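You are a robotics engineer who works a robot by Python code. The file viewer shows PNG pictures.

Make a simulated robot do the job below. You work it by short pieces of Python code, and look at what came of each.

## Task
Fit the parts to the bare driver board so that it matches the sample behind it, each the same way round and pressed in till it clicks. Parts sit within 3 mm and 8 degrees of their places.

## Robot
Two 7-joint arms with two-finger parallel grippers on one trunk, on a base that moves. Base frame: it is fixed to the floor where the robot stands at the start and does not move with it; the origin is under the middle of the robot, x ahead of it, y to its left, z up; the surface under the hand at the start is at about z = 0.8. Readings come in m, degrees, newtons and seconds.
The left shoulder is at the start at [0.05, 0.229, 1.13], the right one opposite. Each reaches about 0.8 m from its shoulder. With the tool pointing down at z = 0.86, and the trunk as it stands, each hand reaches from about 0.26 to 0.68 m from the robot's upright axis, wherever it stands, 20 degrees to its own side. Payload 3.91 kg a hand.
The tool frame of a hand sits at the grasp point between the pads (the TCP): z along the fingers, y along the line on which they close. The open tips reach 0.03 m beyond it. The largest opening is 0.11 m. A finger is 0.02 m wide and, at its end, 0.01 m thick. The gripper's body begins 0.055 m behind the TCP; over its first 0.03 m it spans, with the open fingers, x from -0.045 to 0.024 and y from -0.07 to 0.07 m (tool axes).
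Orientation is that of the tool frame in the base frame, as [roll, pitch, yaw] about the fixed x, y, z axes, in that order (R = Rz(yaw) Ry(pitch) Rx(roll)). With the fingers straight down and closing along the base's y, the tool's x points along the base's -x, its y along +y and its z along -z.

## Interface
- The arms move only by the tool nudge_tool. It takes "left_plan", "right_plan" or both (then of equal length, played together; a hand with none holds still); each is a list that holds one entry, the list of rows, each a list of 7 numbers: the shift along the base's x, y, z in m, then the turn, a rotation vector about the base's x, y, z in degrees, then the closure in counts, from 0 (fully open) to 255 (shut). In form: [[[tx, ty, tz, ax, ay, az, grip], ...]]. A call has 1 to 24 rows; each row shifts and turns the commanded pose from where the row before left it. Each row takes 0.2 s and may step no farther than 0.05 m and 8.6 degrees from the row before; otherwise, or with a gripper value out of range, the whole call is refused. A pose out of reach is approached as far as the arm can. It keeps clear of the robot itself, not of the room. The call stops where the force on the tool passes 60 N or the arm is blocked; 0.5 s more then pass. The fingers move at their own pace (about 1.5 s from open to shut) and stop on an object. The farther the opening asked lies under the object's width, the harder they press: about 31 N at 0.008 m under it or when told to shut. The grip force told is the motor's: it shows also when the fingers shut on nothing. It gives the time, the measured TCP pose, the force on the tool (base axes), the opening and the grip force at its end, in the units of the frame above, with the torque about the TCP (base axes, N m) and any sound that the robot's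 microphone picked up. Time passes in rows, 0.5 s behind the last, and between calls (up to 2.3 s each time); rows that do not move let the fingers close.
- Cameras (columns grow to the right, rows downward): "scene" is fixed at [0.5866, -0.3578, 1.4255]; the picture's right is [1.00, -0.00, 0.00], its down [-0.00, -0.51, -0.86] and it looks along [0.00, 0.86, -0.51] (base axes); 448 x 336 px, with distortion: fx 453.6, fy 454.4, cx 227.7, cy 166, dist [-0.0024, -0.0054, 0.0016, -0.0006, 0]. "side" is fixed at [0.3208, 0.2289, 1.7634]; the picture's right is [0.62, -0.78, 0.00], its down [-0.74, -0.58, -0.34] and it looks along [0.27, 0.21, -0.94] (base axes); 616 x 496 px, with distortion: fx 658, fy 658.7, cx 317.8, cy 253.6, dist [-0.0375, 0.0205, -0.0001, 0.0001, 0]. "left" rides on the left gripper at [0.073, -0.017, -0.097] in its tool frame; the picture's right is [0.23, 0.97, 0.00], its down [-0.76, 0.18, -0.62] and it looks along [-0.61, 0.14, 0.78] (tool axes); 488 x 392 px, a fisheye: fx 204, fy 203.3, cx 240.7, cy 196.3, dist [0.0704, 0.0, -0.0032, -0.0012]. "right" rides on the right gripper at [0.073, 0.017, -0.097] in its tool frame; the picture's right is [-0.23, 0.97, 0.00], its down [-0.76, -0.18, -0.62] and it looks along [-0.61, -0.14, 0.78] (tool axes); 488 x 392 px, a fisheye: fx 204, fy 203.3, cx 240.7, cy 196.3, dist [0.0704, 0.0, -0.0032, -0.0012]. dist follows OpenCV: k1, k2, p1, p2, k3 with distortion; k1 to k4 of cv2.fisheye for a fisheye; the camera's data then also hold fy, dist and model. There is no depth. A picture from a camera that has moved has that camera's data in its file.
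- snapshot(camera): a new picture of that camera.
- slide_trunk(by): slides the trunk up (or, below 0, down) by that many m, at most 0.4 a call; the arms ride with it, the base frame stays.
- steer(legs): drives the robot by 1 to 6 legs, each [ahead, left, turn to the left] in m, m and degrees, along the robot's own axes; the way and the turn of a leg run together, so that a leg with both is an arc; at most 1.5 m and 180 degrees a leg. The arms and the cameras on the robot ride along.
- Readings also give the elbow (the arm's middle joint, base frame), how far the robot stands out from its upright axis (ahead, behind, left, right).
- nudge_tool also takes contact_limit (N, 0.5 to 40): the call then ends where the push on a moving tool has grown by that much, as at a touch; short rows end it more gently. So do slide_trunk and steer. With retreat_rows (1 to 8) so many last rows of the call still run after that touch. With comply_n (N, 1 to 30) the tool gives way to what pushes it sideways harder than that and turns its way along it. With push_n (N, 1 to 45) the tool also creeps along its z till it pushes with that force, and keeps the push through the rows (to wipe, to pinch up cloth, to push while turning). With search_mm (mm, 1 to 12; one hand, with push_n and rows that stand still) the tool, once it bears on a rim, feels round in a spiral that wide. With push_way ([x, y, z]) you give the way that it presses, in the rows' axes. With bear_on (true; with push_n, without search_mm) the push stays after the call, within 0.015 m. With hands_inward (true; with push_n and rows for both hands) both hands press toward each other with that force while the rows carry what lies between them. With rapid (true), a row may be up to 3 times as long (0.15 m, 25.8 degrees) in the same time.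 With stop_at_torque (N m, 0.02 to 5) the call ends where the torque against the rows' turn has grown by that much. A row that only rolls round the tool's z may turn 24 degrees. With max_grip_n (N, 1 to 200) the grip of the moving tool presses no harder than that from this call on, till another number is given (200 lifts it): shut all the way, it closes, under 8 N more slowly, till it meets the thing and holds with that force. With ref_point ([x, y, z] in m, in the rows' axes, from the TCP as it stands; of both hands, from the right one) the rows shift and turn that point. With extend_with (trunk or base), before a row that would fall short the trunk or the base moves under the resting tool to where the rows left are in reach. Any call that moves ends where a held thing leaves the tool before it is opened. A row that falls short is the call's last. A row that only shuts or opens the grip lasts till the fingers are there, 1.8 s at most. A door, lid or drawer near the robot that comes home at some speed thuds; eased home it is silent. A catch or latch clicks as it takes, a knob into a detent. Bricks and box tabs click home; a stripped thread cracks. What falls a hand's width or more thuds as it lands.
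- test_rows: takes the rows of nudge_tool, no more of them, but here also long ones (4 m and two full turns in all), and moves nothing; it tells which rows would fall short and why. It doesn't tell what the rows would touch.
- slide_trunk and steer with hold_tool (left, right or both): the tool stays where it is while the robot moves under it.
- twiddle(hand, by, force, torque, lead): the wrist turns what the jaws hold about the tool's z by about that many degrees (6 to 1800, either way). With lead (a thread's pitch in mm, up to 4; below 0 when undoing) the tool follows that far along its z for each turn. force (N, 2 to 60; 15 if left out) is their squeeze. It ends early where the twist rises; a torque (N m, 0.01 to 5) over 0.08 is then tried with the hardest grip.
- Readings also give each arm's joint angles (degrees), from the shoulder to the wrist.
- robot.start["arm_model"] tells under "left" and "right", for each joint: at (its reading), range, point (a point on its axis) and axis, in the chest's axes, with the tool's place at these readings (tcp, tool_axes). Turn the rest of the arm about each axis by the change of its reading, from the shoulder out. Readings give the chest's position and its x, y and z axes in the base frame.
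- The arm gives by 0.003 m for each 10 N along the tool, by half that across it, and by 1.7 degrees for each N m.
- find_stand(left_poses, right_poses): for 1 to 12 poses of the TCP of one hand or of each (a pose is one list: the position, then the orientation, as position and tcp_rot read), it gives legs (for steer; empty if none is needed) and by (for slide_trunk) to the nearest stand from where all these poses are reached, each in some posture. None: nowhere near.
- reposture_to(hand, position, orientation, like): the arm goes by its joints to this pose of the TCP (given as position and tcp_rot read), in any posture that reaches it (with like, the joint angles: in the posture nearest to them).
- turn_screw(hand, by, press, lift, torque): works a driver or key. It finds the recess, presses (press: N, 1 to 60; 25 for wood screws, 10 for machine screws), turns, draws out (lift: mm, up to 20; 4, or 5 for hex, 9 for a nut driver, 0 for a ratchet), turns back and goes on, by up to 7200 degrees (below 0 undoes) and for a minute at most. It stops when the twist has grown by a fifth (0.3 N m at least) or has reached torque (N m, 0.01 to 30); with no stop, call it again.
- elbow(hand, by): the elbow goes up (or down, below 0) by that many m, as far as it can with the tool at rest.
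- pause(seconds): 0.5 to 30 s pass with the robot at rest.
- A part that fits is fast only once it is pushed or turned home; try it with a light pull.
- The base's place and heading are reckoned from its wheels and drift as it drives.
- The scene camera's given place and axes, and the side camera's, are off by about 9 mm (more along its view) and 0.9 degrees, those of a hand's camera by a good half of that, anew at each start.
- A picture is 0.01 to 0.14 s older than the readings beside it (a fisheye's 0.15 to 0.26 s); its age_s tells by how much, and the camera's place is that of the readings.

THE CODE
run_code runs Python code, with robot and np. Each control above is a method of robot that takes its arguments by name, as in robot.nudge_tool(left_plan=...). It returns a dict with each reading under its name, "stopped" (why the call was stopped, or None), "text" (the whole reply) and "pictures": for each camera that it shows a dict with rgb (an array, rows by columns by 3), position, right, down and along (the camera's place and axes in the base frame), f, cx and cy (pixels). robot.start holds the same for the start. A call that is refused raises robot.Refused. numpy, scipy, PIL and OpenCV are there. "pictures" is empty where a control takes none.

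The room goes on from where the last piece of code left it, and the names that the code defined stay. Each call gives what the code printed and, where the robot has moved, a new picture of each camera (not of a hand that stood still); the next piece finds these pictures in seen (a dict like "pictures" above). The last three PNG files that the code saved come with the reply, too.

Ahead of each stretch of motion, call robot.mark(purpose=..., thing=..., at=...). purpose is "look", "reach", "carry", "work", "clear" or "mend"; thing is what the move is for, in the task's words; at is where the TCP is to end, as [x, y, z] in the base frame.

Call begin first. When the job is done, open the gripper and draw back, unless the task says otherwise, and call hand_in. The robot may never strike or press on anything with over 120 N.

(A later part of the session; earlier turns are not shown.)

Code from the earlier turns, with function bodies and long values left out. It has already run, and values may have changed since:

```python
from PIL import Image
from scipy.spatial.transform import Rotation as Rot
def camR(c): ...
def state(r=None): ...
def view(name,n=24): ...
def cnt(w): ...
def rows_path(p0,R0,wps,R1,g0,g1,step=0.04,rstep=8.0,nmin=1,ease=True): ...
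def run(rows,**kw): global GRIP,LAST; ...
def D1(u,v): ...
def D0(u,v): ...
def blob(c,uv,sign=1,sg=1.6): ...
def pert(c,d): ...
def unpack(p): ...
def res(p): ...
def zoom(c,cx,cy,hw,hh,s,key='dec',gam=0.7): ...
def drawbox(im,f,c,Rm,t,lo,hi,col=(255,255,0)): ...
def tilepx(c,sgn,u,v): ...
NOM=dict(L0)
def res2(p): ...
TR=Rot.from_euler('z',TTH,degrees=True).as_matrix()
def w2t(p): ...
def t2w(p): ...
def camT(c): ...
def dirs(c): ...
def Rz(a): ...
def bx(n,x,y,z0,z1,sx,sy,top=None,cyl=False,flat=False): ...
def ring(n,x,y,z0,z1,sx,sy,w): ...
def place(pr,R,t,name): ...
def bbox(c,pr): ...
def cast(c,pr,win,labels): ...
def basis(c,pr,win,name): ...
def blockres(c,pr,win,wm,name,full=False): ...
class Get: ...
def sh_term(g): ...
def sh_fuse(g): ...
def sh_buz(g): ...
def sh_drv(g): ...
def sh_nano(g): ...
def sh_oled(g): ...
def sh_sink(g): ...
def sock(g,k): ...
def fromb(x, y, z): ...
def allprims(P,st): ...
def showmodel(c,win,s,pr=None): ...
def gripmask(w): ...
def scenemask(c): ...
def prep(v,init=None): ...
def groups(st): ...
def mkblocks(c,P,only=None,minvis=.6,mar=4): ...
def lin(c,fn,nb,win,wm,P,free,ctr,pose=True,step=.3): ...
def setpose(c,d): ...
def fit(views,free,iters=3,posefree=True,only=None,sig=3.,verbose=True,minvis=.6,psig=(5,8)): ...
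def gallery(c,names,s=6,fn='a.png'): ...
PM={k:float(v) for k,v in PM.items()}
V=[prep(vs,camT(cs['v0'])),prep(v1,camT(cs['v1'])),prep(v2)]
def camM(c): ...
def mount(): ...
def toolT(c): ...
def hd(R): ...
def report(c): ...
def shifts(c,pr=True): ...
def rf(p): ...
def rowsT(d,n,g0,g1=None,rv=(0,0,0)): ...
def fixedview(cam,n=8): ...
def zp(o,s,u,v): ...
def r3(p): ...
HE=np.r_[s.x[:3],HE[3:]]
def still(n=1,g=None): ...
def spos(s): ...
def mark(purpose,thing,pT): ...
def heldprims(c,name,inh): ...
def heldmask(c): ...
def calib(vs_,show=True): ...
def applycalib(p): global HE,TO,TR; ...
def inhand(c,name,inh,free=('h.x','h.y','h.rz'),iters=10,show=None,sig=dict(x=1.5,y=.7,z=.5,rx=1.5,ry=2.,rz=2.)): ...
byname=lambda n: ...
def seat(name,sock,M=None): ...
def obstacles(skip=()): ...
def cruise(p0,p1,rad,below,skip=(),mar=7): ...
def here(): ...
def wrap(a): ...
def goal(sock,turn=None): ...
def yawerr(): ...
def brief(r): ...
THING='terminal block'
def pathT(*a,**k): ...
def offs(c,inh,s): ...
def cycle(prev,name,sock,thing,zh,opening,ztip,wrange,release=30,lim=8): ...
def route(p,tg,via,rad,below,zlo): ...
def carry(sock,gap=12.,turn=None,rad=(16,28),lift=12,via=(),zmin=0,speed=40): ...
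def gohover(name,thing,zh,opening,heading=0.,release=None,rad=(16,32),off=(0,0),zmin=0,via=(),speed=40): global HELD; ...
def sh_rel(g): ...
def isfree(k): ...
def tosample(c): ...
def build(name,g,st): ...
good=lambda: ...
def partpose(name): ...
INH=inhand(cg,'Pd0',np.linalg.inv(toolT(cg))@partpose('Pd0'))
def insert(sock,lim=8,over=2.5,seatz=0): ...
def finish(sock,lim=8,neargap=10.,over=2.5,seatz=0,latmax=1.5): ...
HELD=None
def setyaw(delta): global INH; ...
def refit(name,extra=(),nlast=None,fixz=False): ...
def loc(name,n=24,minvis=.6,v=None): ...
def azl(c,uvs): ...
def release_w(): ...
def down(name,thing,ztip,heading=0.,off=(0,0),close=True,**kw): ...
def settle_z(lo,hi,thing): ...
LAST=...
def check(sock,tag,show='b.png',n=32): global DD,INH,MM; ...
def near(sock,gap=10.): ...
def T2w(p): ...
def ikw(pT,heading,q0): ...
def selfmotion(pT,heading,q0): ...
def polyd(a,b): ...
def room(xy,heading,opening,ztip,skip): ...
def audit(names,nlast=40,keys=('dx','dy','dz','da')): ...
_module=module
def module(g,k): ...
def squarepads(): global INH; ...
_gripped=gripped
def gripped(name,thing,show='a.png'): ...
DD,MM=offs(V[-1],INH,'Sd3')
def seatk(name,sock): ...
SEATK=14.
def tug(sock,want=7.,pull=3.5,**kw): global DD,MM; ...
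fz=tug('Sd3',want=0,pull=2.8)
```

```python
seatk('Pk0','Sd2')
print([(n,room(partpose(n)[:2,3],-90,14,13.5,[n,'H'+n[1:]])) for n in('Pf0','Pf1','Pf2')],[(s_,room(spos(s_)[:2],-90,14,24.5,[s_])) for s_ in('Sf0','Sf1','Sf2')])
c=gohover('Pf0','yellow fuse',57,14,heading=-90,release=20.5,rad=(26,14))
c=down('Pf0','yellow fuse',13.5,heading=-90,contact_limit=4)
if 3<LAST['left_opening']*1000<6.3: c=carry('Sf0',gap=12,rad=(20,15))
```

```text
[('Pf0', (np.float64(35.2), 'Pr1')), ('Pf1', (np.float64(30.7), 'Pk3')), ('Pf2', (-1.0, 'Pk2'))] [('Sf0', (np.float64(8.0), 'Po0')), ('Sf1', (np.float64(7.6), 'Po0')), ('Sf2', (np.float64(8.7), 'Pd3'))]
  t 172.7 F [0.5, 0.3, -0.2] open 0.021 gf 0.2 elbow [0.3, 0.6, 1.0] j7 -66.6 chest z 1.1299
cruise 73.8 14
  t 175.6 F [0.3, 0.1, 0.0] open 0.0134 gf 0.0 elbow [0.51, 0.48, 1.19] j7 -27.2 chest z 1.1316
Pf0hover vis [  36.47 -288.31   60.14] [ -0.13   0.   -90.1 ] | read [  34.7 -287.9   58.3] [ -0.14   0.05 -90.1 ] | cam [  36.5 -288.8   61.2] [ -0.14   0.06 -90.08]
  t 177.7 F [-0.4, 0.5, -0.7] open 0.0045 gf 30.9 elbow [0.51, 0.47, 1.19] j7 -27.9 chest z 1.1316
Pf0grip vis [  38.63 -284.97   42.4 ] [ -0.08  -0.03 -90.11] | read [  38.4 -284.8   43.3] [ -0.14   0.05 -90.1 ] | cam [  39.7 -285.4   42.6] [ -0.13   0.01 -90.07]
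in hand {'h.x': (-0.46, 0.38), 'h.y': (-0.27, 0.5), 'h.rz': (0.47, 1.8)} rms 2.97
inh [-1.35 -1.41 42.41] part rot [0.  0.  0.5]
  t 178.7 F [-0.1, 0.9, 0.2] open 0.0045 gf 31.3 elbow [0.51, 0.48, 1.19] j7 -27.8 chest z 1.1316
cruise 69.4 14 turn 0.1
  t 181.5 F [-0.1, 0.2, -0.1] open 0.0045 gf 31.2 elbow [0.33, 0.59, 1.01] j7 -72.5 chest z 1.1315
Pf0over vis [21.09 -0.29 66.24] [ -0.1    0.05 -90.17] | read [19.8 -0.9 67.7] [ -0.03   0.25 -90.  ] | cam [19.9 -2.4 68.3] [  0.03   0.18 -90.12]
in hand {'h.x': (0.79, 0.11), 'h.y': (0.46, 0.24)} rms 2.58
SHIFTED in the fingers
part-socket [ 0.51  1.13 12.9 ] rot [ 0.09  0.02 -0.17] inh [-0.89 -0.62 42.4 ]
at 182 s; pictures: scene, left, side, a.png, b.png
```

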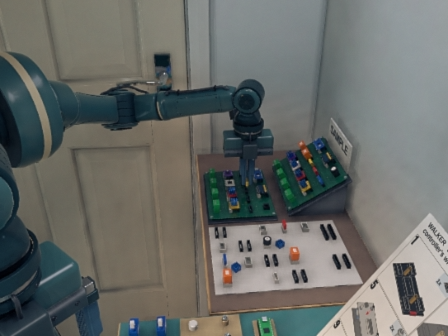

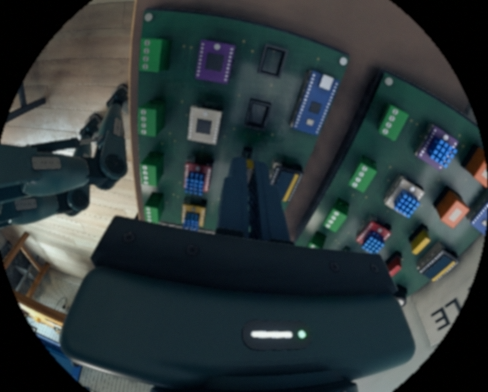

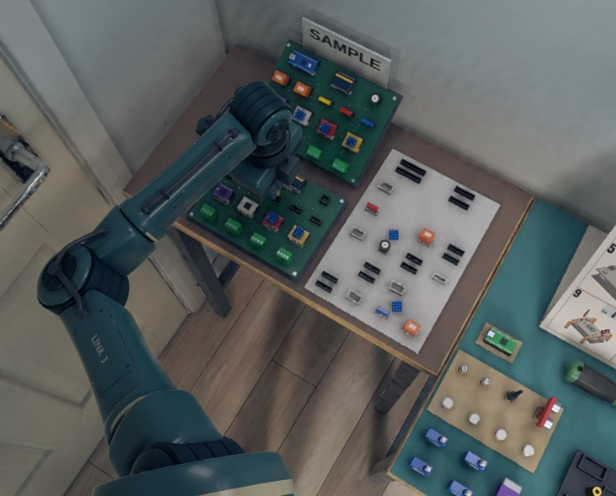

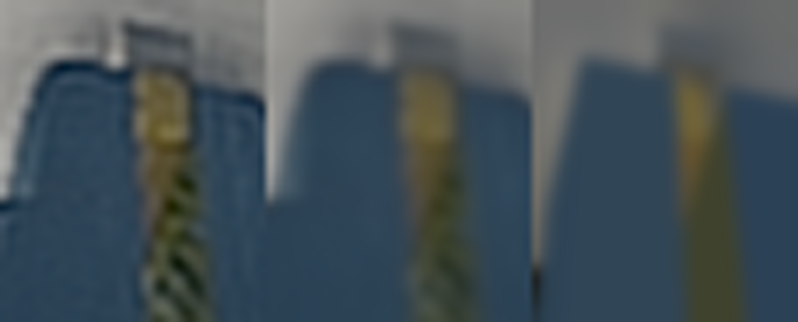

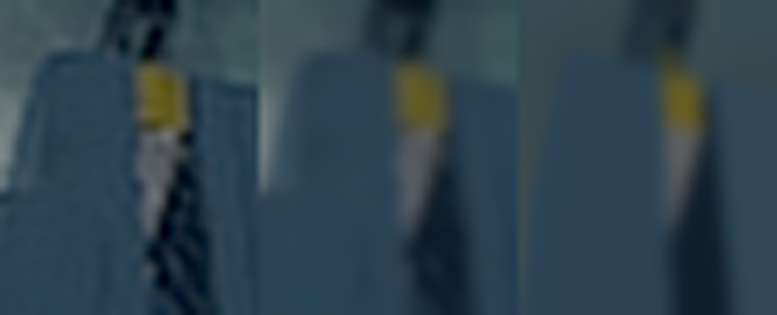

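```python
_check=check
def check(sock,tag,show='b.png',n=32):
    global DD,MM
    if HELD[1]!='f': return _check(sock,tag,show,n)
    c=loc(HELD+tag,n); inhand(c,HELD,INH,free=('h.x','h.y'),show=show); DD,MM=offs(c,INH,sock); return c
_gripped2=gripped
def gripped(name,thing,show='a.png'):
    global INH
    c=_gripped2(name,thing,show)
    if name[1]=='f':
        INH[0,3]=(np.linalg.inv(toolT(c))@partpose(name))[0,3]; INH[1,3]=-.4; print('inh',INH[:3,3])
    return c
INH[:2,3]=[-1.1,-.4]; DD,MM=offs(V[-1],INH,'Sf0')
near('Sf0',9.5)
if np.hypot(*DD[:2])<1.5: print(finish('Sf0',lim=12,neargap=9.5,over=4))
```

```text
part-socket [ 0.73  0.92 12.9 ] rot [ 0.09  0.02 -0.17] inh [-1.1 -0.4 42.4]
  t 182.4 F [0.2, -0.4, 0.3] open 0.0045 gf 31.4 elbow [0.33, 0.59, 1.0] j7 -71.7 chest z 1.1315
Pf0near vis [20.36 -2.41 62.7 ] [ -0.2    0.1  -89.65] | read [17.9 -1.9 63.2] [ -0.13   0.25 -89.6 ] | cam [18.9 -2.4 64.5] [ -0.07   0.25 -89.51]
in hand {'h.x': (-0.24, 0.1), 'h.y': (0.14, 0.23)} rms 2.58
part-socket [-0.05 -1.17  9.36] rot [0.13 0.12 0.35] inh [-1.1 -0.4 42.4]
  t 184.2 F [-3.6, -0.5, 7.2] open 0.0045 gf 31.2 elbow [0.33, 0.59, 1.0] j7 -72.5 chest z 1.1308
   | heard: snap
Pf0in vis [20.34 -0.95 53.52] [ -0.3    0.04 -89.82] | read [19.1 -0.7 53.6] [ -0.23   0.15 -89.7 ] | cam [20.2 -1.4 52.9] [ -0.16   0.21 -89.69]
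in hand {'h.x': (-0.15, 0.11), 'h.y': (0.09, 0.26)} rms 2.47
part-socket [-0.15  0.25  0.18] rot [0.08 0.21 0.18] inh [-1.1 -0.4 42.4]
  t 185.3 F [-3.1, 0.5, -1.8] open 0.0045 gf 30.9 elbow [0.33, 0.59, 1.0] j7 -72.3 chest z 1.131
Pf0pull vis [20.35 -0.94 52.51] [ -0.39   0.08 -89.79] | read [19.1 -0.7 53.6] [ -0.33   0.15 -89.7 ] | cam [20.2 -1.4 52.9] [ -0.24   0.25 -89.62]
part-socket [-0.21  0.29 -0.83] rot [0.11 0.31 0.21] inh [-1.1 -0.4 42.4]
True
at 185 s; pictures: scene, left, side, b.png
```

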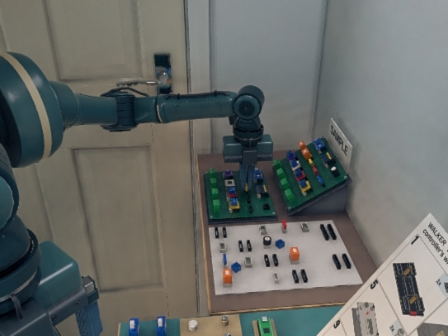

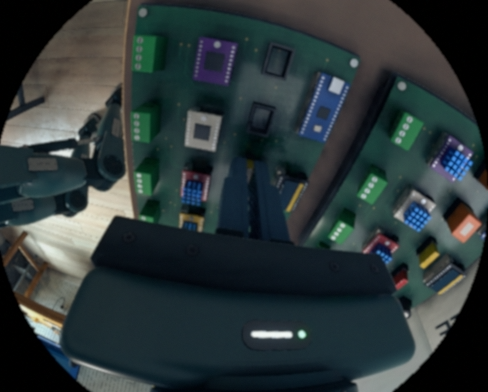

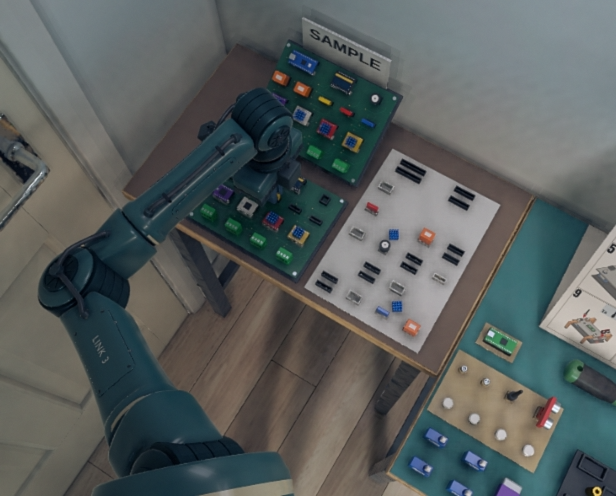

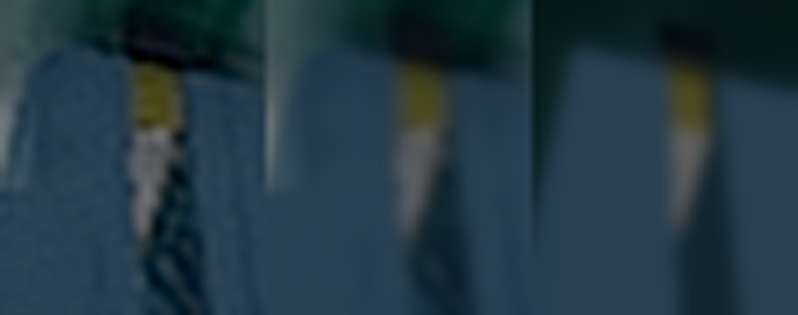

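```python
seat('Pf0','Sf0'); PM['Pf0.dz']=-.7
c=gohover('Pf1','red fuse',57,14,heading=-90,release=14,rad=(24,14),via=[(45,-125)])
c=down('Pf1','red fuse',14,heading=-90,contact_limit=4)
if 3<LAST['left_opening']*1000<6.3:
    c=carry('Sf1',gap=11,rad=(20,15),via=[(45,-125)])
    if c is not None: print(finish('Sf1',lim=12,neargap=9.5,over=4,seatz=-.7,latmax=1.2))
```

```text
t 185.9 F [-1.0, 0.8, -0.1] open 0.0137 gf 0.1 elbow [0.33, 0.59, 1.01] j7 -72.3 chest z 1.131
cruise 92.5 14
  t 188.8 F [-0.4, 0.5, 0.1] open 0.0137 gf 0.1 elbow [0.43, 0.56, 1.08] j7 -51.0 chest z 1.1317
Pf1hover vis [  82.41 -142.56   57.82] [  0.26   0.02 -89.67] | read [  82.6 -141.8   59.4] [  0.17   0.15 -89.7 ] | cam [  82.1 -142.    57.7] [  0.25   0.17 -89.71]
  t 190.5 F [0.5, -1.1, 0.8] open 0.0043 gf 31.2 elbow [0.44, 0.56, 1.08] j7 -51.9 chest z 1.1317
Pf1grip vis [  84.71 -142.32   44.61] [ -0.19   0.12 -90.16] | read [  83.9 -141.8   44.6] [ -0.34   0.25 -90.2 ] | cam [  84.7 -143.1   45.4] [ -0.32   0.14 -90.13]
in hand {'h.x': (0.78, 0.38), 'h.y': (0.21, 0.47), 'h.rz': (0.52, 1.74)} rms 2.89
inh [-0.18 -0.21 44.61] part rot [0.  0.  0.5]
inh [-0.3975 -0.4    44.6137]
  t 191.4 F [-0.1, 0.0, 0.1] open 0.0043 gf 31.1 elbow [0.44, 0.56, 1.08] j7 -52.0 chest z 1.1317
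cruise 70.5 8 turn 0.2
  t 193.1 F [0.1, 0.3, -0.6] open 0.0043 gf 30.5 elbow [0.34, 0.59, 1.01] j7 -65.2 chest z 1.1296
Pf1over vis [ 20.51 -37.86  66.92] [ -0.45   0.18 -90.14] | read [ 19.  -37.1  67.6] [ -0.44   0.35 -90.2 ] | cam [ 19.  -39.3  67.6] [ -0.27   0.31 -90.14]
in hand {'h.x': (-0.02, 0.14), 'h.y': (-0.06, 0.28)} rms 2.86
part-socket [-0.11  2.2  11.37] rot [ 0.06  0.25 -0.14] inh [-0.4  -0.4  44.61]
  t 194.0 F [-0.4, -0.8, 0.4] open 0.0043 gf 31.3 elbow [0.34, 0.59, 1.01] j7 -64.2 chest z 1.1296
Pf1near vis [ 21.17 -41.18  64.89] [ -0.44   0.09 -89.65] | read [ 20.4 -41.4  66. ] [ -0.33   0.35 -89.6 ] | cam [ 20.1 -41.3  67.2] [ -0.31   0.14 -89.61]
in hand {'h.x': (-0.02, 0.15), 'h.y': (-0.06, 0.26)} rms 2.8
part-socket [ 0.56 -1.2   9.34] rot [-0.03  0.24  0.35] inh [-0.4  -0.4  44.61]
  t 195.8 F [-1.2, 2.5, 10.0] open 0.0043 gf 30.9 elbow [0.34, 0.59, 1.01] j7 -64.4 chest z 1.1304
   | heard: snap
Pf1in vis [ 20.36 -40.91  54.7 ] [ -0.31   0.24 -89.7 ] | read [ 20.3 -40.8  55.1] [ -0.23   0.45 -89.6 ] | cam [ 20.3 -41.4  56.7] [ -0.12   0.42 -89.64]
in hand {'h.x': (-0.08, 0.16), 'h.y': (-0.27, 0.29)} rms 2.63
part-socket [-0.16 -0.82 -0.85] rot [0.12 0.12 0.3 ] inh [-0.4  -0.4  44.61]
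  t 196.9 F [2.3, 2.1, -1.4] open 0.0043 gf 30.9 elbow [0.34, 0.59, 1.01] j7 -64.2 chest z 1.1298
Pf1pull vis [ 20.22 -40.93  54.44] [ -0.2    0.22 -89.67] | read [ 20.2 -40.8  55.1] [ -0.13   0.45 -89.7 ] | cam [ 19.7 -42.3  55.9] [ -0.02   0.4  -89.62]
part-socket [-0.22 -0.85 -1.11] rot [0.1  0.01 0.33] inh [-0.4  -0.4  44.61]
True
at 197 s; pictures: scene, left, side, a.png, b.png
```

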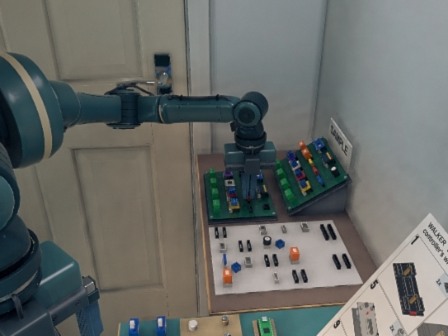

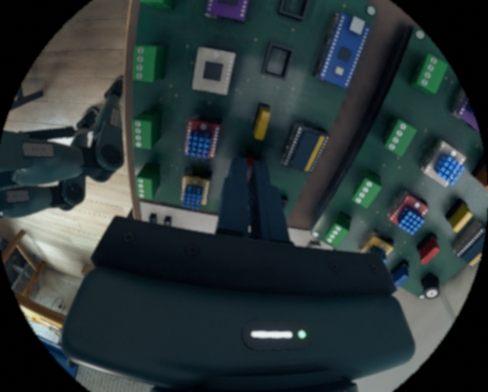

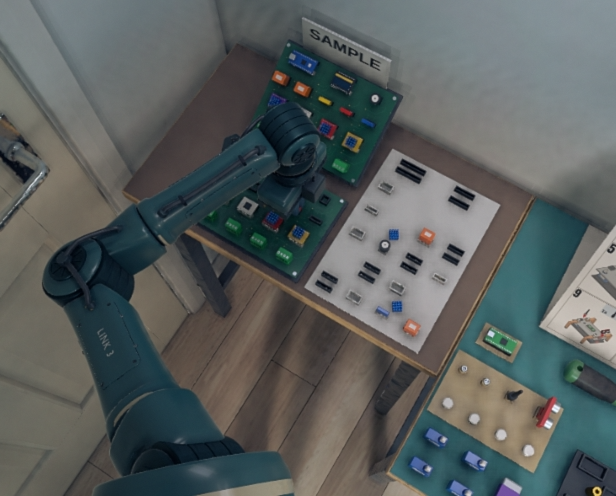

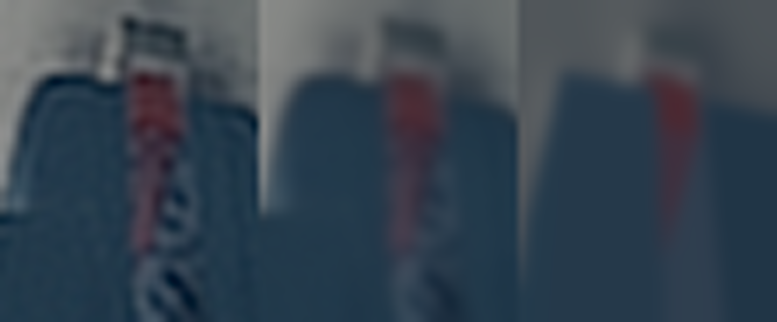

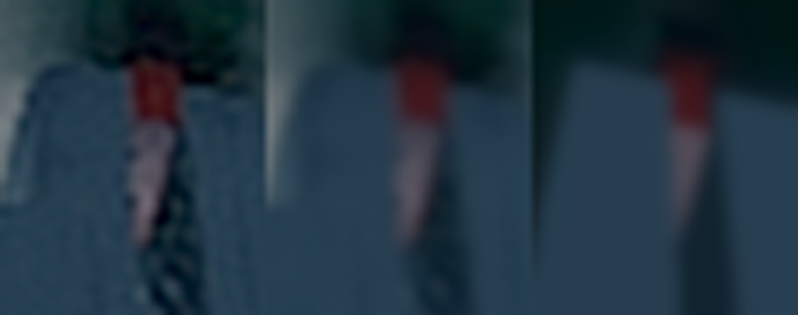

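```python
seat('Pf1','Sf1'); PM['Pf1.dz']=-.8
print(room(partpose('Pf2')[:2,3],-90,13,14.5,['Pf2','Hf2']))
c=gohover('Pf2','blue fuse',57,13,heading=-90,release=13,rad=(22,14))
c=down('Pf2','blue fuse',15.8,heading=-90,contact_limit=4)
if 3<LAST['left_opening']*1000<6.3:
    c=carry('Sf2',gap=10.5,rad=(18,14))
    if c is not None: print(finish('Sf2',lim=12,neargap=9.5,over=4,seatz=-.7,latmax=1.5))
```

```text
(np.float64(28.4), 'Pr0')
  t 197.9 F [-0.2, 0.4, -0.1] open 0.0136 gf 0.1 elbow [0.34, 0.59, 1.01] j7 -64.3 chest z 1.1299
cruise 73.5 12
  t 200.4 F [-0.2, 0.4, 0.1] open 0.0136 gf 0.0 elbow [0.42, 0.57, 1.05] j7 -20.7 chest z 1.1296
Pf2hover vis [ -54.73 -239.55   60.44] [  0.02  -0.07 -90.1 ] | read [ -56.9 -240.1   59.6] [  0.06   0.15 -90.1 ] | cam [ -55.6 -240.5   60.6] [ -0.     0.08 -90.14]
  t 202.2 F [0.2, 0.0, 1.2] open 0.0043 gf 31.3 elbow [0.42, 0.56, 1.05] j7 -21.1 chest z 1.1296
Pf2grip vis [ -54.12 -237.79   45.87] [  0.1   -0.11 -90.17] | read [ -54.9 -236.9   45.2] [  0.06   0.15 -90.2 ] | cam [ -54.6 -238.6   46.9] [  0.18   0.02 -90.09]
in hand {'h.x': (-0.14, 0.42), 'h.y': (0.3, 0.43), 'h.rz': (0.5, 1.89)} rms 2.88
inh [-0.22 -0.01 45.87] part rot [0.  0.  0.5]
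inh [-0.5211 -0.4    45.8666]
  t 203.0 F [0.0, 0.3, 0.8] open 0.0043 gf 30.9 elbow [0.42, 0.56, 1.05] j7 -21.0 chest z 1.1295
cruise 71.7 10 turn 0.2
  t 205.1 F [-0.7, 0.8, -0.2] open 0.0043 gf 30.9 elbow [0.36, 0.59, 1.01] j7 -57.9 chest z 1.1287
Pf2over vis [ 20.14 -77.31  66.07] [  0.05   0.24 -89.7 ] | read [ 19.4 -77.2  66.5] [  0.07   0.45 -89.7 ] | cam [ 20.3 -77.6  66.4] [ -0.02   0.38 -89.69]
in hand {'h.x': (-0.16, 0.15), 'h.y': (-0.53, 0.29)} rms 2.11
part-socket [-0.09  0.73  9.26] rot [0.36 0.05 0.3 ] inh [-0.52 -0.4  45.87]
  t 206.9 F [0.8, 2.6, 7.3] open 0.0043 gf 30.4 elbow [0.35, 0.59, 1.01] j7 -57.8 chest z 1.1287
   | heard: snap
Pf2in vis [ 20.22 -78.23  58.18] [  0.24   0.33 -89.67] | read [ 19.1 -77.5  58.7] [  0.17   0.55 -89.8 ] | cam [ 20.2 -80.5  58.1] [  0.24   0.46 -89.67]
in hand {'h.x': (-0.15, 0.17), 'h.y': (-0.63, 0.29)} rms 1.96
part-socket [ 0.13 -0.13  1.38] rot [ 0.45 -0.14  0.33] inh [-0.52 -0.4  45.87]
  t 208.0 F [-0.1, -1.7, -2.6] open 0.0043 gf 30.7 elbow [0.35, 0.59, 1.01] j7 -57.8 chest z 1.1286
Pf2pull vis [ 20.46 -78.13  56.78] [ -0.09   0.21 -89.65] | read [ 19.3 -77.4  58.6] [ -0.23   0.35 -89.7 ] | cam [ 19.4 -79.   57.8] [ -0.06   0.38 -89.66]
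part-socket [ 0.11 -0.12 -0.02] rot [0.32 0.2  0.35] inh [-0.52 -0.4  45.87]
True
at 208 s; pictures: scene, left, side, a.png, b.png
```

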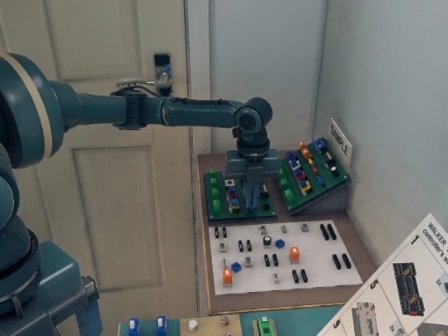

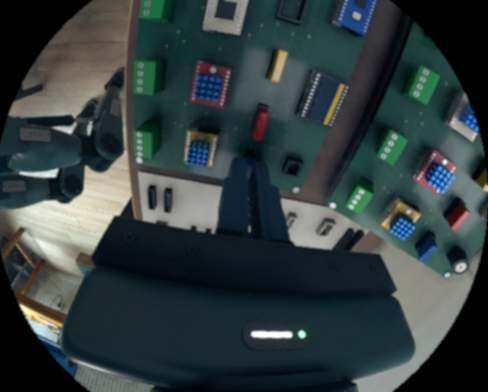

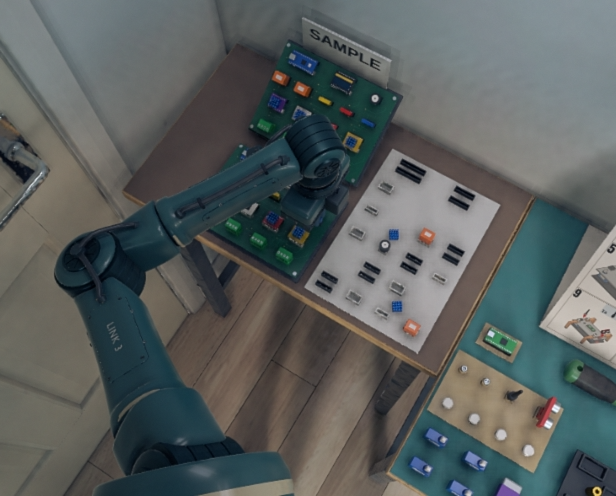

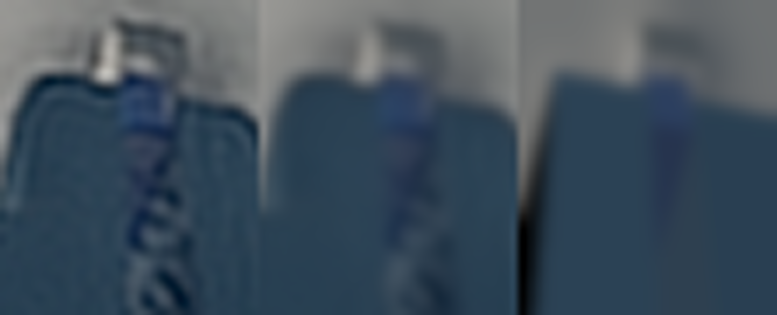

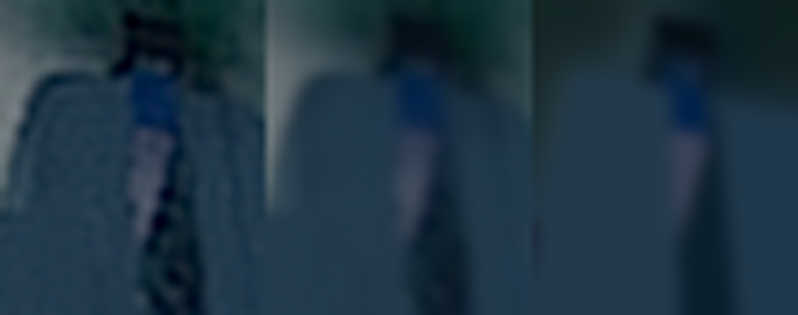

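```python
mark('work','blue fuse',here()[0])
run(rowsT([0,0,-6.5],3,255)+still(3)); c=loc('Pf2press',16); DD,MM=offs(c,INH,'Sf2')
```

```text
t 209.3 F [-2.4, 1.8, 11.2] open 0.0043 gf 31.3 elbow [0.36, 0.59, 1.01] j7 -57.9 chest z 1.1292
Pf2press vis [ 20.3  -78.29  55.68] [  0.07   0.39 -89.7 ] | read [ 19.5 -78.4  55.2] [ -0.03   0.65 -89.8 ] | cam [ 19.8 -77.9  57. ] [  0.04   0.48 -89.71]
part-socket [ 0.07 -0.14 -1.13] rot [0.5  0.03 0.3 ] inh [-0.52 -0.4  45.87]
at 209 s; pictures: scene, side
```

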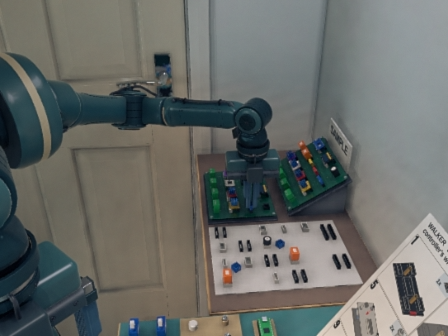

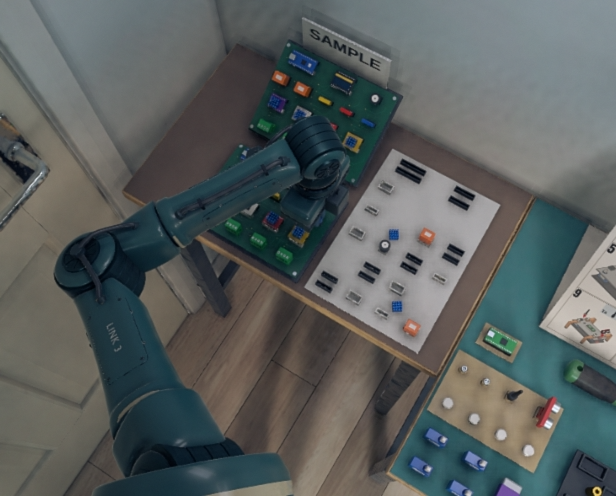

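```python
fz=tug('Sf2',want=0)
if fz<-1.2 and DD[2]<0:
    seat('Pf2','Sf2'); PM['Pf2.dz']=-.9
    offk=4.5*Rz(PM['Pk2.a'])[:2,0]; print([(o,room(partpose('Pk2')[:2,3]+o*Rz(PM['Pk2.a'])[:2,0],PM['Pk2.a'],18.5,6,['Pk2'])) for o in(3,4.5,6)])
    c=gohover('Pk2','heat sink',46,18.5,heading=PM['Pk2.a'],release=13,off=offk)
    refit('Pk2',fixz=True,nlast=20); a,f=zoom(c,248,160,45,35,9); Image.fromarray(a).save('a.png')
```

```text
t 210.4 F [0.9, -1.0, -5.2] open 0.0043 gf 30.9 elbow [0.36, 0.58, 1.01] j7 -57.9 chest z 1.13
Pf2pull vis [ 20.43 -78.12  55.79] [ -0.13   0.16 -89.67] | read [ 19.6 -78.3  55.3] [ -0.13   0.35 -89.6 ] | cam [ 20.3 -78.8  56.8] [ -0.22   0.3  -89.75]
part-socket [ 0.06 -0.14 -1.01] rot [0.27 0.23 0.33] inh [-0.52 -0.4  45.87]
[(3, (np.float64(0.2), 'Hf2')), (4.5, (np.float64(1.5), 'Hf2')), (6, (np.float64(1.9), 'Ht1'))]
  t 211.4 F [-0.1, -1.1, 0.4] open 0.0133 gf 0.1 elbow [0.36, 0.58, 1.01] j7 -57.9 chest z 1.1301
cruise 73.5 23
  t 216.1 F [0.0, -0.2, 0.1] open 0.0185 gf 0.0 elbow [0.44, 0.55, 1.04] j7 100.2 chest z 1.1299
Pk2hover vis [ -29.9  -250.42   49.65] [ 0.01  0.03 33.26] | read [ -30.8 -251.3   49.2] [ 0.13  0.09 33.2 ] | cam [ -28.8 -250.9   49.1] [ 0.08  0.04 33.23]
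{'Pk2.x': (-33.38, 0.06), 'Pk2.y': (-252.49, 0.07), 'Pk2.a': (34.43, 0.5)}
at 216 s; pictures: scene, left, side, a.png
```

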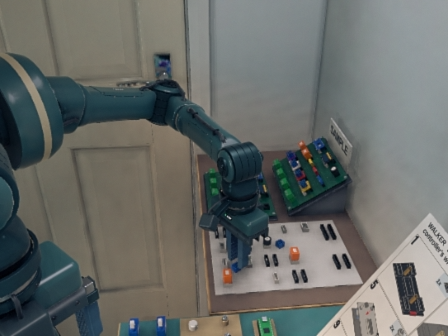

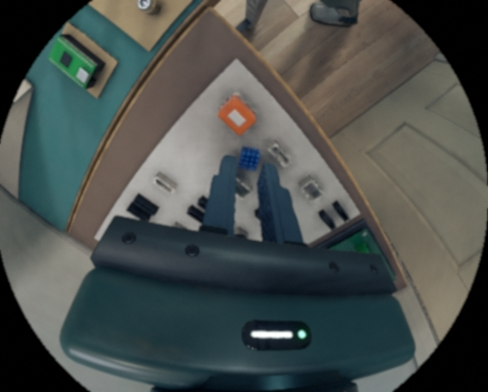

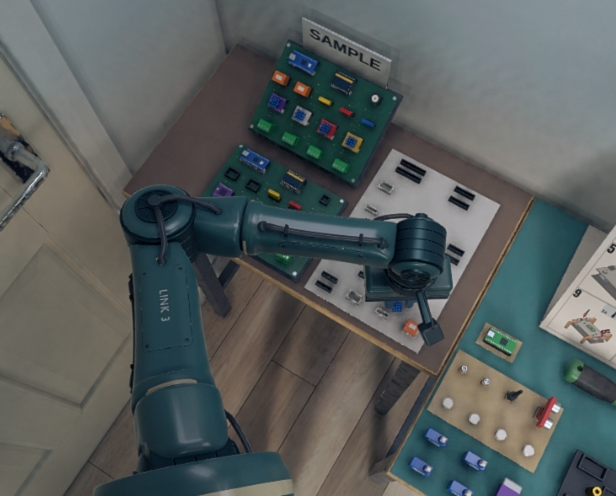

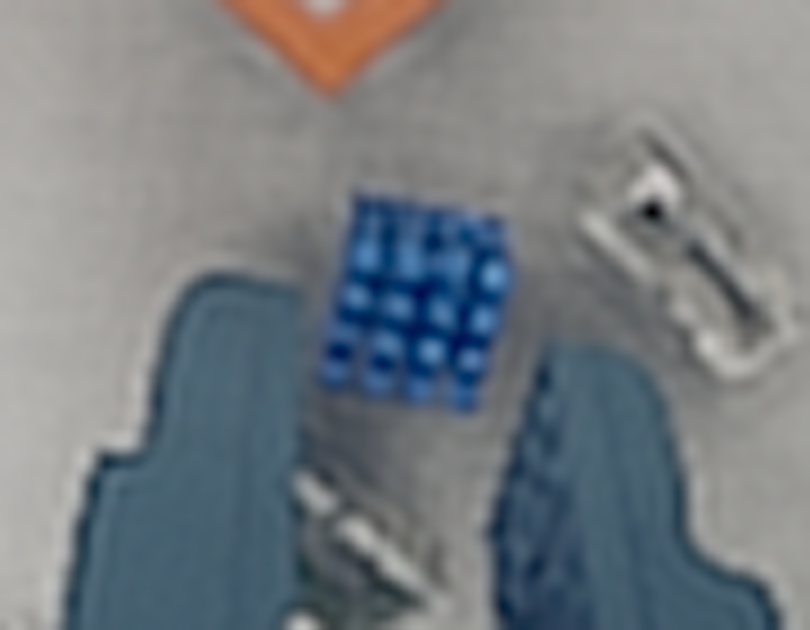

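```python
c=down('Pk2','heat sink',6,heading=33.7,off=offk,contact_limit=3)
if not LAST['stopped'] and 11<LAST['left_opening']*1000<15:
    c=carry('Sd0',gap=SEATK+5,rad=(16,20)); print(LAST['left_joint angles'])
    print(finish('Sd0',lim=12,neargap=SEATK+2.5,over=4,seatz=SEATK,latmax=1.8))
```

```text
t 217.9 F [-0.9, 0.1, -0.6] open 0.0129 gf 30.5 elbow [0.44, 0.55, 1.04] j7 100.1 chest z 1.1299
Pk2grip vis [ -28.61 -249.03   34.37] [ 0.11  0.06 33.79] | read [ -28.3 -249.5   35.8] [ 0.03  0.09 33.8 ] | cam [ -28.4 -249.    36.4] [ 0.05  0.04 33.85]
in hand {'h.x': (1.27, 0.12), 'h.y': (0.53, 0.14), 'h.rz': (-1.3, 0.87)} rms 4.41
inh [ 4.49 -0.55 34.37] part rot [ 0.   0.  33.1]
cruise 77.9 18 turn -33.8
  t 221.6 F [0.0, 0.3, 0.2] open 0.0129 gf 30.9 elbow [0.29, 0.6, 1.01] j7 7.0 chest z 1.13
Pk2over vis [-13.55  67.45  65.99] [ 0.04  0.4  -0.19] | read [-13.9  68.5  66.4] [ 0.15  0.34 -0.09] | cam [-13.4  66.8  66.2] [ 0.15  0.28 -0.13]
in hand {'h.x': (0.94, 0.18), 'h.y': (0.29, 0.2)} rms 2.99
SHIFTED in the fingers
part-socket [-0.09 -1.56 20.71] rot [-0.07  0.34 -0.19] inh [ 3.55 -0.26 34.37]
[-54.1, 46.5, 73.4, 92.0, 66.3, -101.3, 7.0]
  t 222.5 F [1.0, 0.7, 1.5] open 0.0129 gf 30.6 elbow [0.29, 0.6, 1.01] j7 6.7 chest z 1.13
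Pk2near vis [-13.29  69.11  62.03] [ 0.01  0.29 -0.19] | read [-14.4  69.7  63.2] [ 0.15  0.24 -0.09] | cam [-12.5  68.2  63. ] [ 0.07  0.18 -0.03]
in hand {'h.x': (0.03, 0.19), 'h.y': (-0.14, 0.21)} rms 2.94
part-socket [ 0.23  0.08 16.75] rot [-0.1   0.23 -0.19] inh [ 3.55 -0.26 34.37]
  t 223.7 F [1.8, 0.6, 11.9] open 0.0129 gf 30.6 elbow [0.28, 0.6, 1.0] j7 6.2 chest z 1.1295
   | heard: snap
Pk2in vis [-12.2   69.45  61.  ] [-0.31 -0.08 -0.19] | read [-12.3  70.5  60.7] [-0.25 -0.16 -0.1 ] | cam [-12.8  69.   61.3] [-0.2  -0.18 -0.1 ]
in hand {'h.x': (0.04, 0.17), 'h.y': (-0.19, 0.2)} rms 2.87
part-socket [ 1.53  0.24 15.7 ] rot [-0.42 -0.14 -0.19] inh [ 3.55 -0.26 34.37]
  t 224.8 F [4.8, -2.4, -3.1] open 0.0129 gf 31.1 elbow [0.29, 0.6, 1.01] j7 6.2 chest z 1.1285
Pk2pull vis [-12.27  69.71  61.05] [-0.57 -0.11 -0.16] | read [-12.4  70.8  60.8] [-0.45 -0.16 -0.1 ] | cam [-12.2  69.5  61.9] [-0.45 -0.2  -0.05]
part-socket [ 1.48  0.35 15.75] rot [-0.68 -0.17 -0.16] inh [ 3.55 -0.26 34.37]
False
at 225 s; pictures: scene, left, side, a.png, b.png
```

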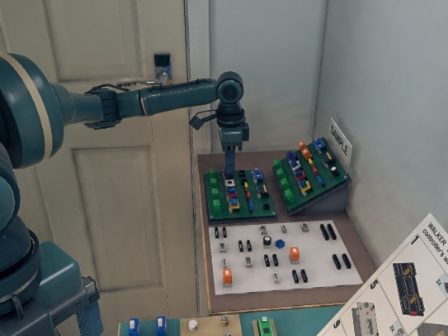

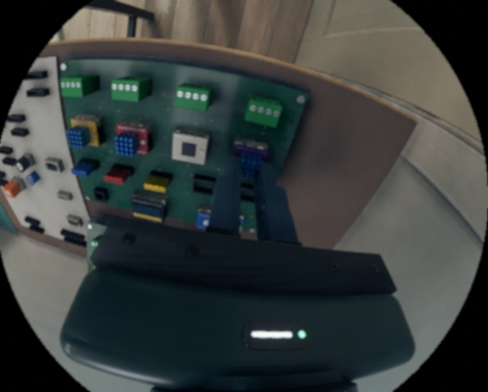

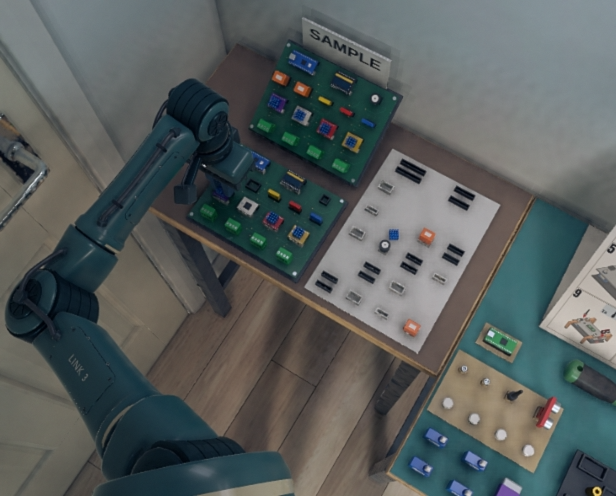

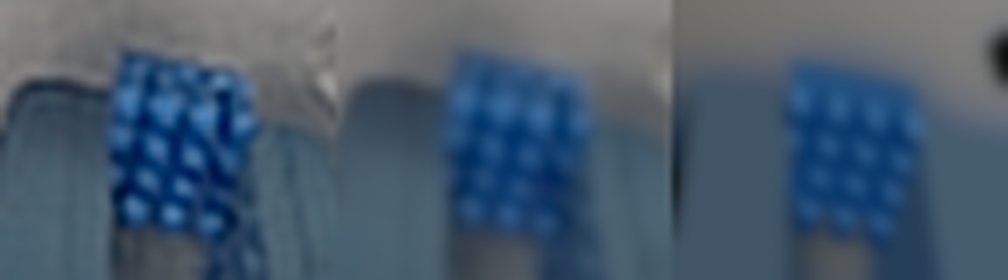

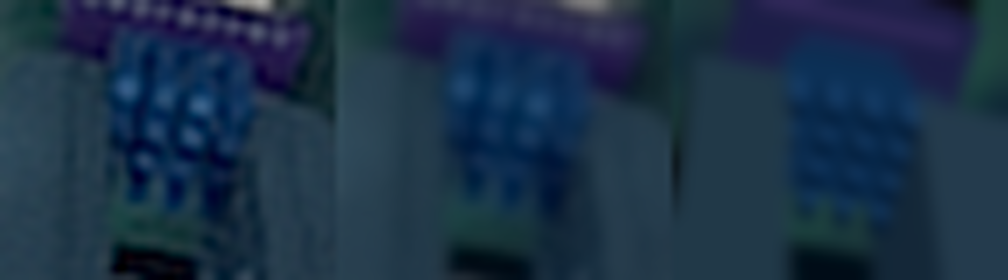

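```python
def loc(name,n=24,minvis=.6,v=None):
    v=v or view(name,n); c=prep(v); Mm=mount()
    Rc=Rot.from_matrix([camR(c),camR(pert(NOM,HE))@v['tR'].T@TR]).mean().as_matrix(); c['right'],c['down'],c['along']=Rc
    c['position']=(c['position']+w2t(v['tp'])+TR.T@v['tR']@Mm[:3,3])/2
    c['mask']=c['gm']*scenemask(c)*heldmask(c)
    fit([c],[],20,verbose=False,minvis=minvis,psig=(.6,.9),tol=.04); V.append(c); report(c); return c
seatk('Pk2','Sd0')
offk=3*Rz(PM['Pk3.a'])[:2,0]; print(room(partpose('Pk3')[:2,3]+offk,PM['Pk3.a'],19.5,6,['Pk3']))
c=gohover('Pk3','heat sink',47,19.5,heading=PM['Pk3.a'],release=20,off=offk,via=[(25,-120)])
refit('Pk3',fixz=True,nlast=20)
c=down('Pk3','heat sink',5.8,heading=PM['Pk3.a'],off=offk,contact_limit=3)
if not LAST['stopped'] and 11<LAST['left_opening']*1000<15:
    c=carry('Sd1',gap=SEATK+5,rad=(16,20))
    print(finish('Sd1',lim=12,neargap=SEATK+2.5,over=4,seatz=SEATK,latmax=1.5))
```

```text
(np.float64(3.7), 'Pz0')
  t 225.8 F [-0.1, 0.3, 0.6] open 0.02 gf 0.0 elbow [0.29, 0.6, 1.0] j7 6.2 chest z 1.1287
cruise 75.0 15
  t 229.0 F [0.4, -0.2, 0.3] open 0.02 gf 0.1 elbow [0.45, 0.55, 1.09] j7 79.4 chest z 1.1282
Pk3hover vis [  64.85 -191.11   49.78] [ 0.05  0.14 31.74] | read [  65.7 -189.1   49.8] [ 0.03  0.2  31.71] | cam [  64.7 -192.5   50.9] [ 0.09  0.18 31.61]
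{'Pk3.x': (64.54, 0.04), 'Pk3.y': (-192.52, 0.04), 'Pk3.a': (31.52, 0.32)}
  t 230.7 F [0.2, -0.6, 0.3] open 0.013 gf 31.2 elbow [0.46, 0.54, 1.11] j7 78.6 chest z 1.1282
Pk3grip vis [  67.5  -190.12   35.21] [ 0.02  0.1  31.11] | read [  66.9 -189.8   35.1] [ 0.13  0.1  31.1 ] | cam [  67.9 -190.9   35.6] [ 0.05  0.09 31.18]
in hand {'h.x': (0.78, 0.14), 'h.y': (0.83, 0.16), 'h.rz': (-0.87, 1.05)} rms 3.85
inh [ 2.61 -0.23 35.22] part rot [ 0.   0.  30.7]
cruise 78.7 15 turn -31.1
  t 233.9 F [1.1, -0.1, 0.0] open 0.013 gf 31.4 elbow [0.29, 0.6, 1.0] j7 14.8 chest z 1.1307
Pk3over vis [-14.41  23.03  63.75] [-0.24  0.1   0.15] | read [-15.4  22.9  64. ] [-0.25  0.13  0.2 ] | cam [-14.3  22.   65.1] [-0.17  0.06  0.31]
in hand {'h.x': (0.95, 0.18), 'h.y': (0.23, 0.18)} rms 2.8
SHIFTED in the fingers
part-socket [ 1.1   0.1  17.61] rot [-0.26 -0.    0.15] inh [ 1.67 -0.01 35.21]
  t 235.1 F [2.7, 3.5, 7.7] open 0.013 gf 31.0 elbow [0.29, 0.6, 1.0] j7 14.8 chest z 1.1308
   | heard: snap
Pk3in vis [-14.3   23.19  60.92] [-0.09 -0.38  0.17] | read [-14.   23.9  60.8] [ 0.05 -0.37  0.2 ] | cam [-13.6  22.8  62.1] [ 0.03 -0.44  0.3 ]
in hand {'h.x': (0.32, 0.18), 'h.y': (0.08, 0.19)} rms 2.85
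part-socket [ 1.49  0.34 14.76] rot [-0.11 -0.48  0.17] inh [ 1.67 -0.01 35.21]
  t 236.2 F [5.0, 0.7, -1.7] open 0.013 gf 31.6 elbow [0.29, 0.6, 1.0] j7 14.7 chest z 1.1306
Pk3pull vis [-14.03  23.37  60.65] [-0.24 -0.35  0.16] | read [-14.   24.1  60.8] [-0.05 -0.27  0.2 ] | cam [-13.9  23.6  61. ] [-0.18 -0.43  0.32]
part-socket [ 1.75  0.44 14.5 ] rot [-0.26 -0.46  0.16] inh [ 1.67 -0.01 35.21]
True
at 236 s; pictures: scene, left, side, a.png, b.png
```

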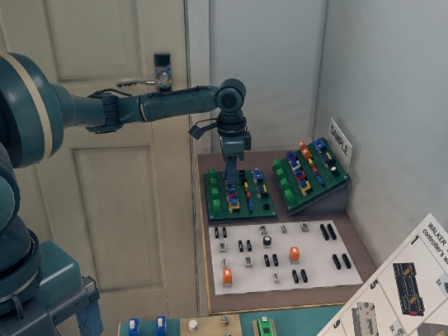

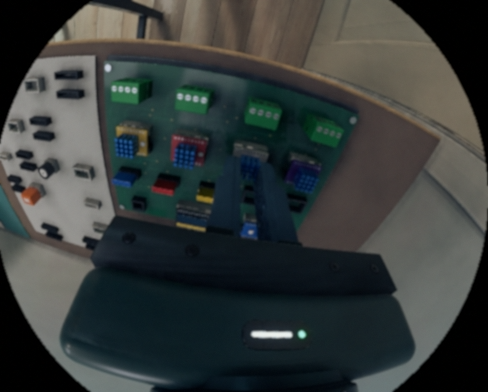

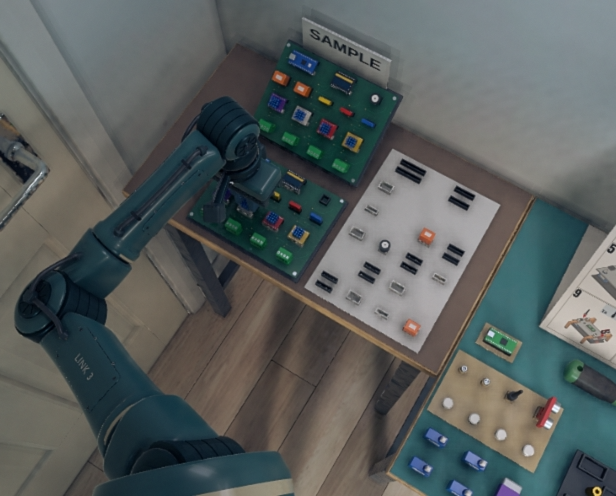

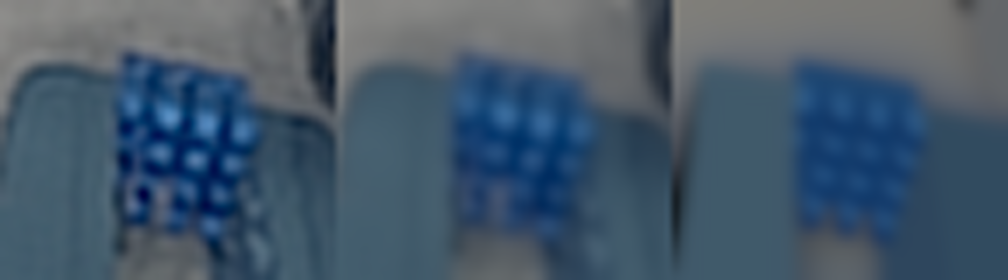

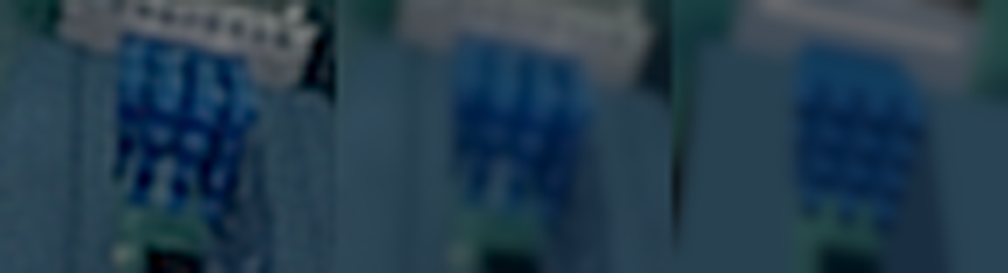

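```python
seatk('Pk3','Sd1')
def check(sock,tag,show='b.png',n=32):
    global DD,MM
    c=loc(HELD+tag,n); inhand(c,HELD,INH,free=('h.x','h.y'),show=show); DD,MM=offs(c,INH,sock); return c
print(room(spos('Sr0')[:2],0,27,26,['Sr0']),room(partpose('Pr0')[:2,3],0,29,15,['Pr0','Hr0']))
c=gohover('Pr0','relay',62,29,heading=0,release=20,rad=(14,28))
c=down('Pr0','relay',15.5,heading=0,contact_limit=4)
if not LAST['stopped'] and 17<LAST['left_opening']*1000<20.5:
    c=carry('Sr0',gap=11,rad=(14,24))
    if c is not None: print(finish('Sr0',lim=14,neargap=9.5,over=5,seatz=-.4,latmax=1.3))
```

```text
(np.float64(17.1), 'Pn0') (99, '')
  t 237.2 F [0.4, -0.7, -0.4] open 0.0197 gf 0.0 elbow [0.29, 0.6, 1.0] j7 14.6 chest z 1.1307
cruise 74.9 15
  t 240.3 F [-0.2, -0.8, -0.4] open 0.0289 gf 0.0 elbow [0.48, 0.53, 1.14] j7 79.5 chest z 1.1308
Pr0hover vis [ -55.27 -285.5    64.2 ] [-0.34  0.04  0.14] | read [ -55.9 -285.5   63. ] [-0.45  0.03  0.1 ] | cam [ -55.6 -286.5   64.3] [-0.4   0.08  0.14]
  t 242.2 F [-0.3, 0.6, -0.1] open 0.019 gf 31.2 elbow [0.49, 0.52, 1.16] j7 80.5 chest z 1.1308
Pr0grip vis [ -53.96 -286.74   44.95] [ 0.18 -0.05  0.1 ] | read [ -54.6 -287.3   45.2] [0.15 0.03 0.  ] | cam [ -53.6 -287.    44.8] [ 0.31 -0.15  0.06]
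in hand {'h.x': (-0.05, 0.08), 'h.y': (-0.67, 0.11), 'h.rz': (0.08, 0.69)} rms 4.2
inh [ 0.08 -0.41 44.95] part rot [0.  0.  0.1]
  t 243.1 F [0.7, -0.2, -0.1] open 0.019 gf 30.7 elbow [0.48, 0.52, 1.15] j7 80.0 chest z 1.1308
cruise 88.5 19 turn -0.1
  t 247.0 F [0.4, 0.6, 0.2] open 0.019 gf 31.2 elbow [0.32, 0.6, 1.01] j7 3.3 chest z 1.13
Pr0over vis [21.1  77.39 65.99] [ 0.01  0.08 -0.57] | read [19.2 77.4 66.7] [ 0.05  0.14 -0.5 ] | cam [19.9 77.7 67.1] [ 0.07 -0.07 -0.39]
in hand {'h.x': (0.03, 0.12), 'h.y': (-0.04, 0.14)} rms 3.67
part-socket [ 1.08 -0.93 10.11] rot [-0.16  0.13 -0.57] inh [ 0.08 -0.41 44.95]
  t 247.9 F [-0.1, -0.4, 0.4] open 0.019 gf 31.0 elbow [0.32, 0.6, 1.02] j7 3.9 chest z 1.13
Pr0near vis [19.42 79.09 65.94] [0.01 0.06 0.34] | read [18.3 78.2 66.2] [-0.05  0.03  0.4 ] | cam [19.2 78.7 66.6] [0.13 0.01 0.45]
in hand {'h.x': (0.05, 0.12), 'h.y': (-0.09, 0.14)} rms 3.48
part-socket [-0.59  0.77 10.06] rot [-0.17  0.11  0.34] inh [ 0.08 -0.41 44.95]
  t 249.7 F [-4.4, 0.3, 9.8] open 0.019 gf 31.0 elbow [0.32, 0.6, 1.01] j7 3.8 chest z 1.1306
   | heard: snap
Pr0in vis [19.7  78.   55.91] [0.06 0.07 0.28] | read [18.5 78.7 56.7] [0.05 0.03 0.4 ] | cam [18.4 78.2 56. ] [ 0.25 -0.    0.4 ]
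in hand {'h.x': (0.19, 0.14), 'h.y': (-0.0, 0.14)} rms 3.1
part-socket [-0.3  -0.29  0.03] rot [-0.12  0.12  0.28] inh [ 0.08 -0.41 44.95]
  t 250.8 F [-0.1, -0.8, -2.0] open 0.019 gf 31.2 elbow [0.31, 0.6, 1.01] j7 3.8 chest z 1.1307
Pr0pull vis [19.66 78.04 55.86] [-0.02  0.04  0.29] | read [18.4 78.8 56.7] [-0.05  0.03  0.4 ] | cam [18.4 78.2 56. ] [ 0.12 -0.04  0.41]
part-socket [-0.33 -0.31 -0.02] rot [-0.19  0.09  0.29] inh [ 0.08 -0.41 44.95]
True
at 251 s; pictures: scene, left, side, a.png, b.png
```

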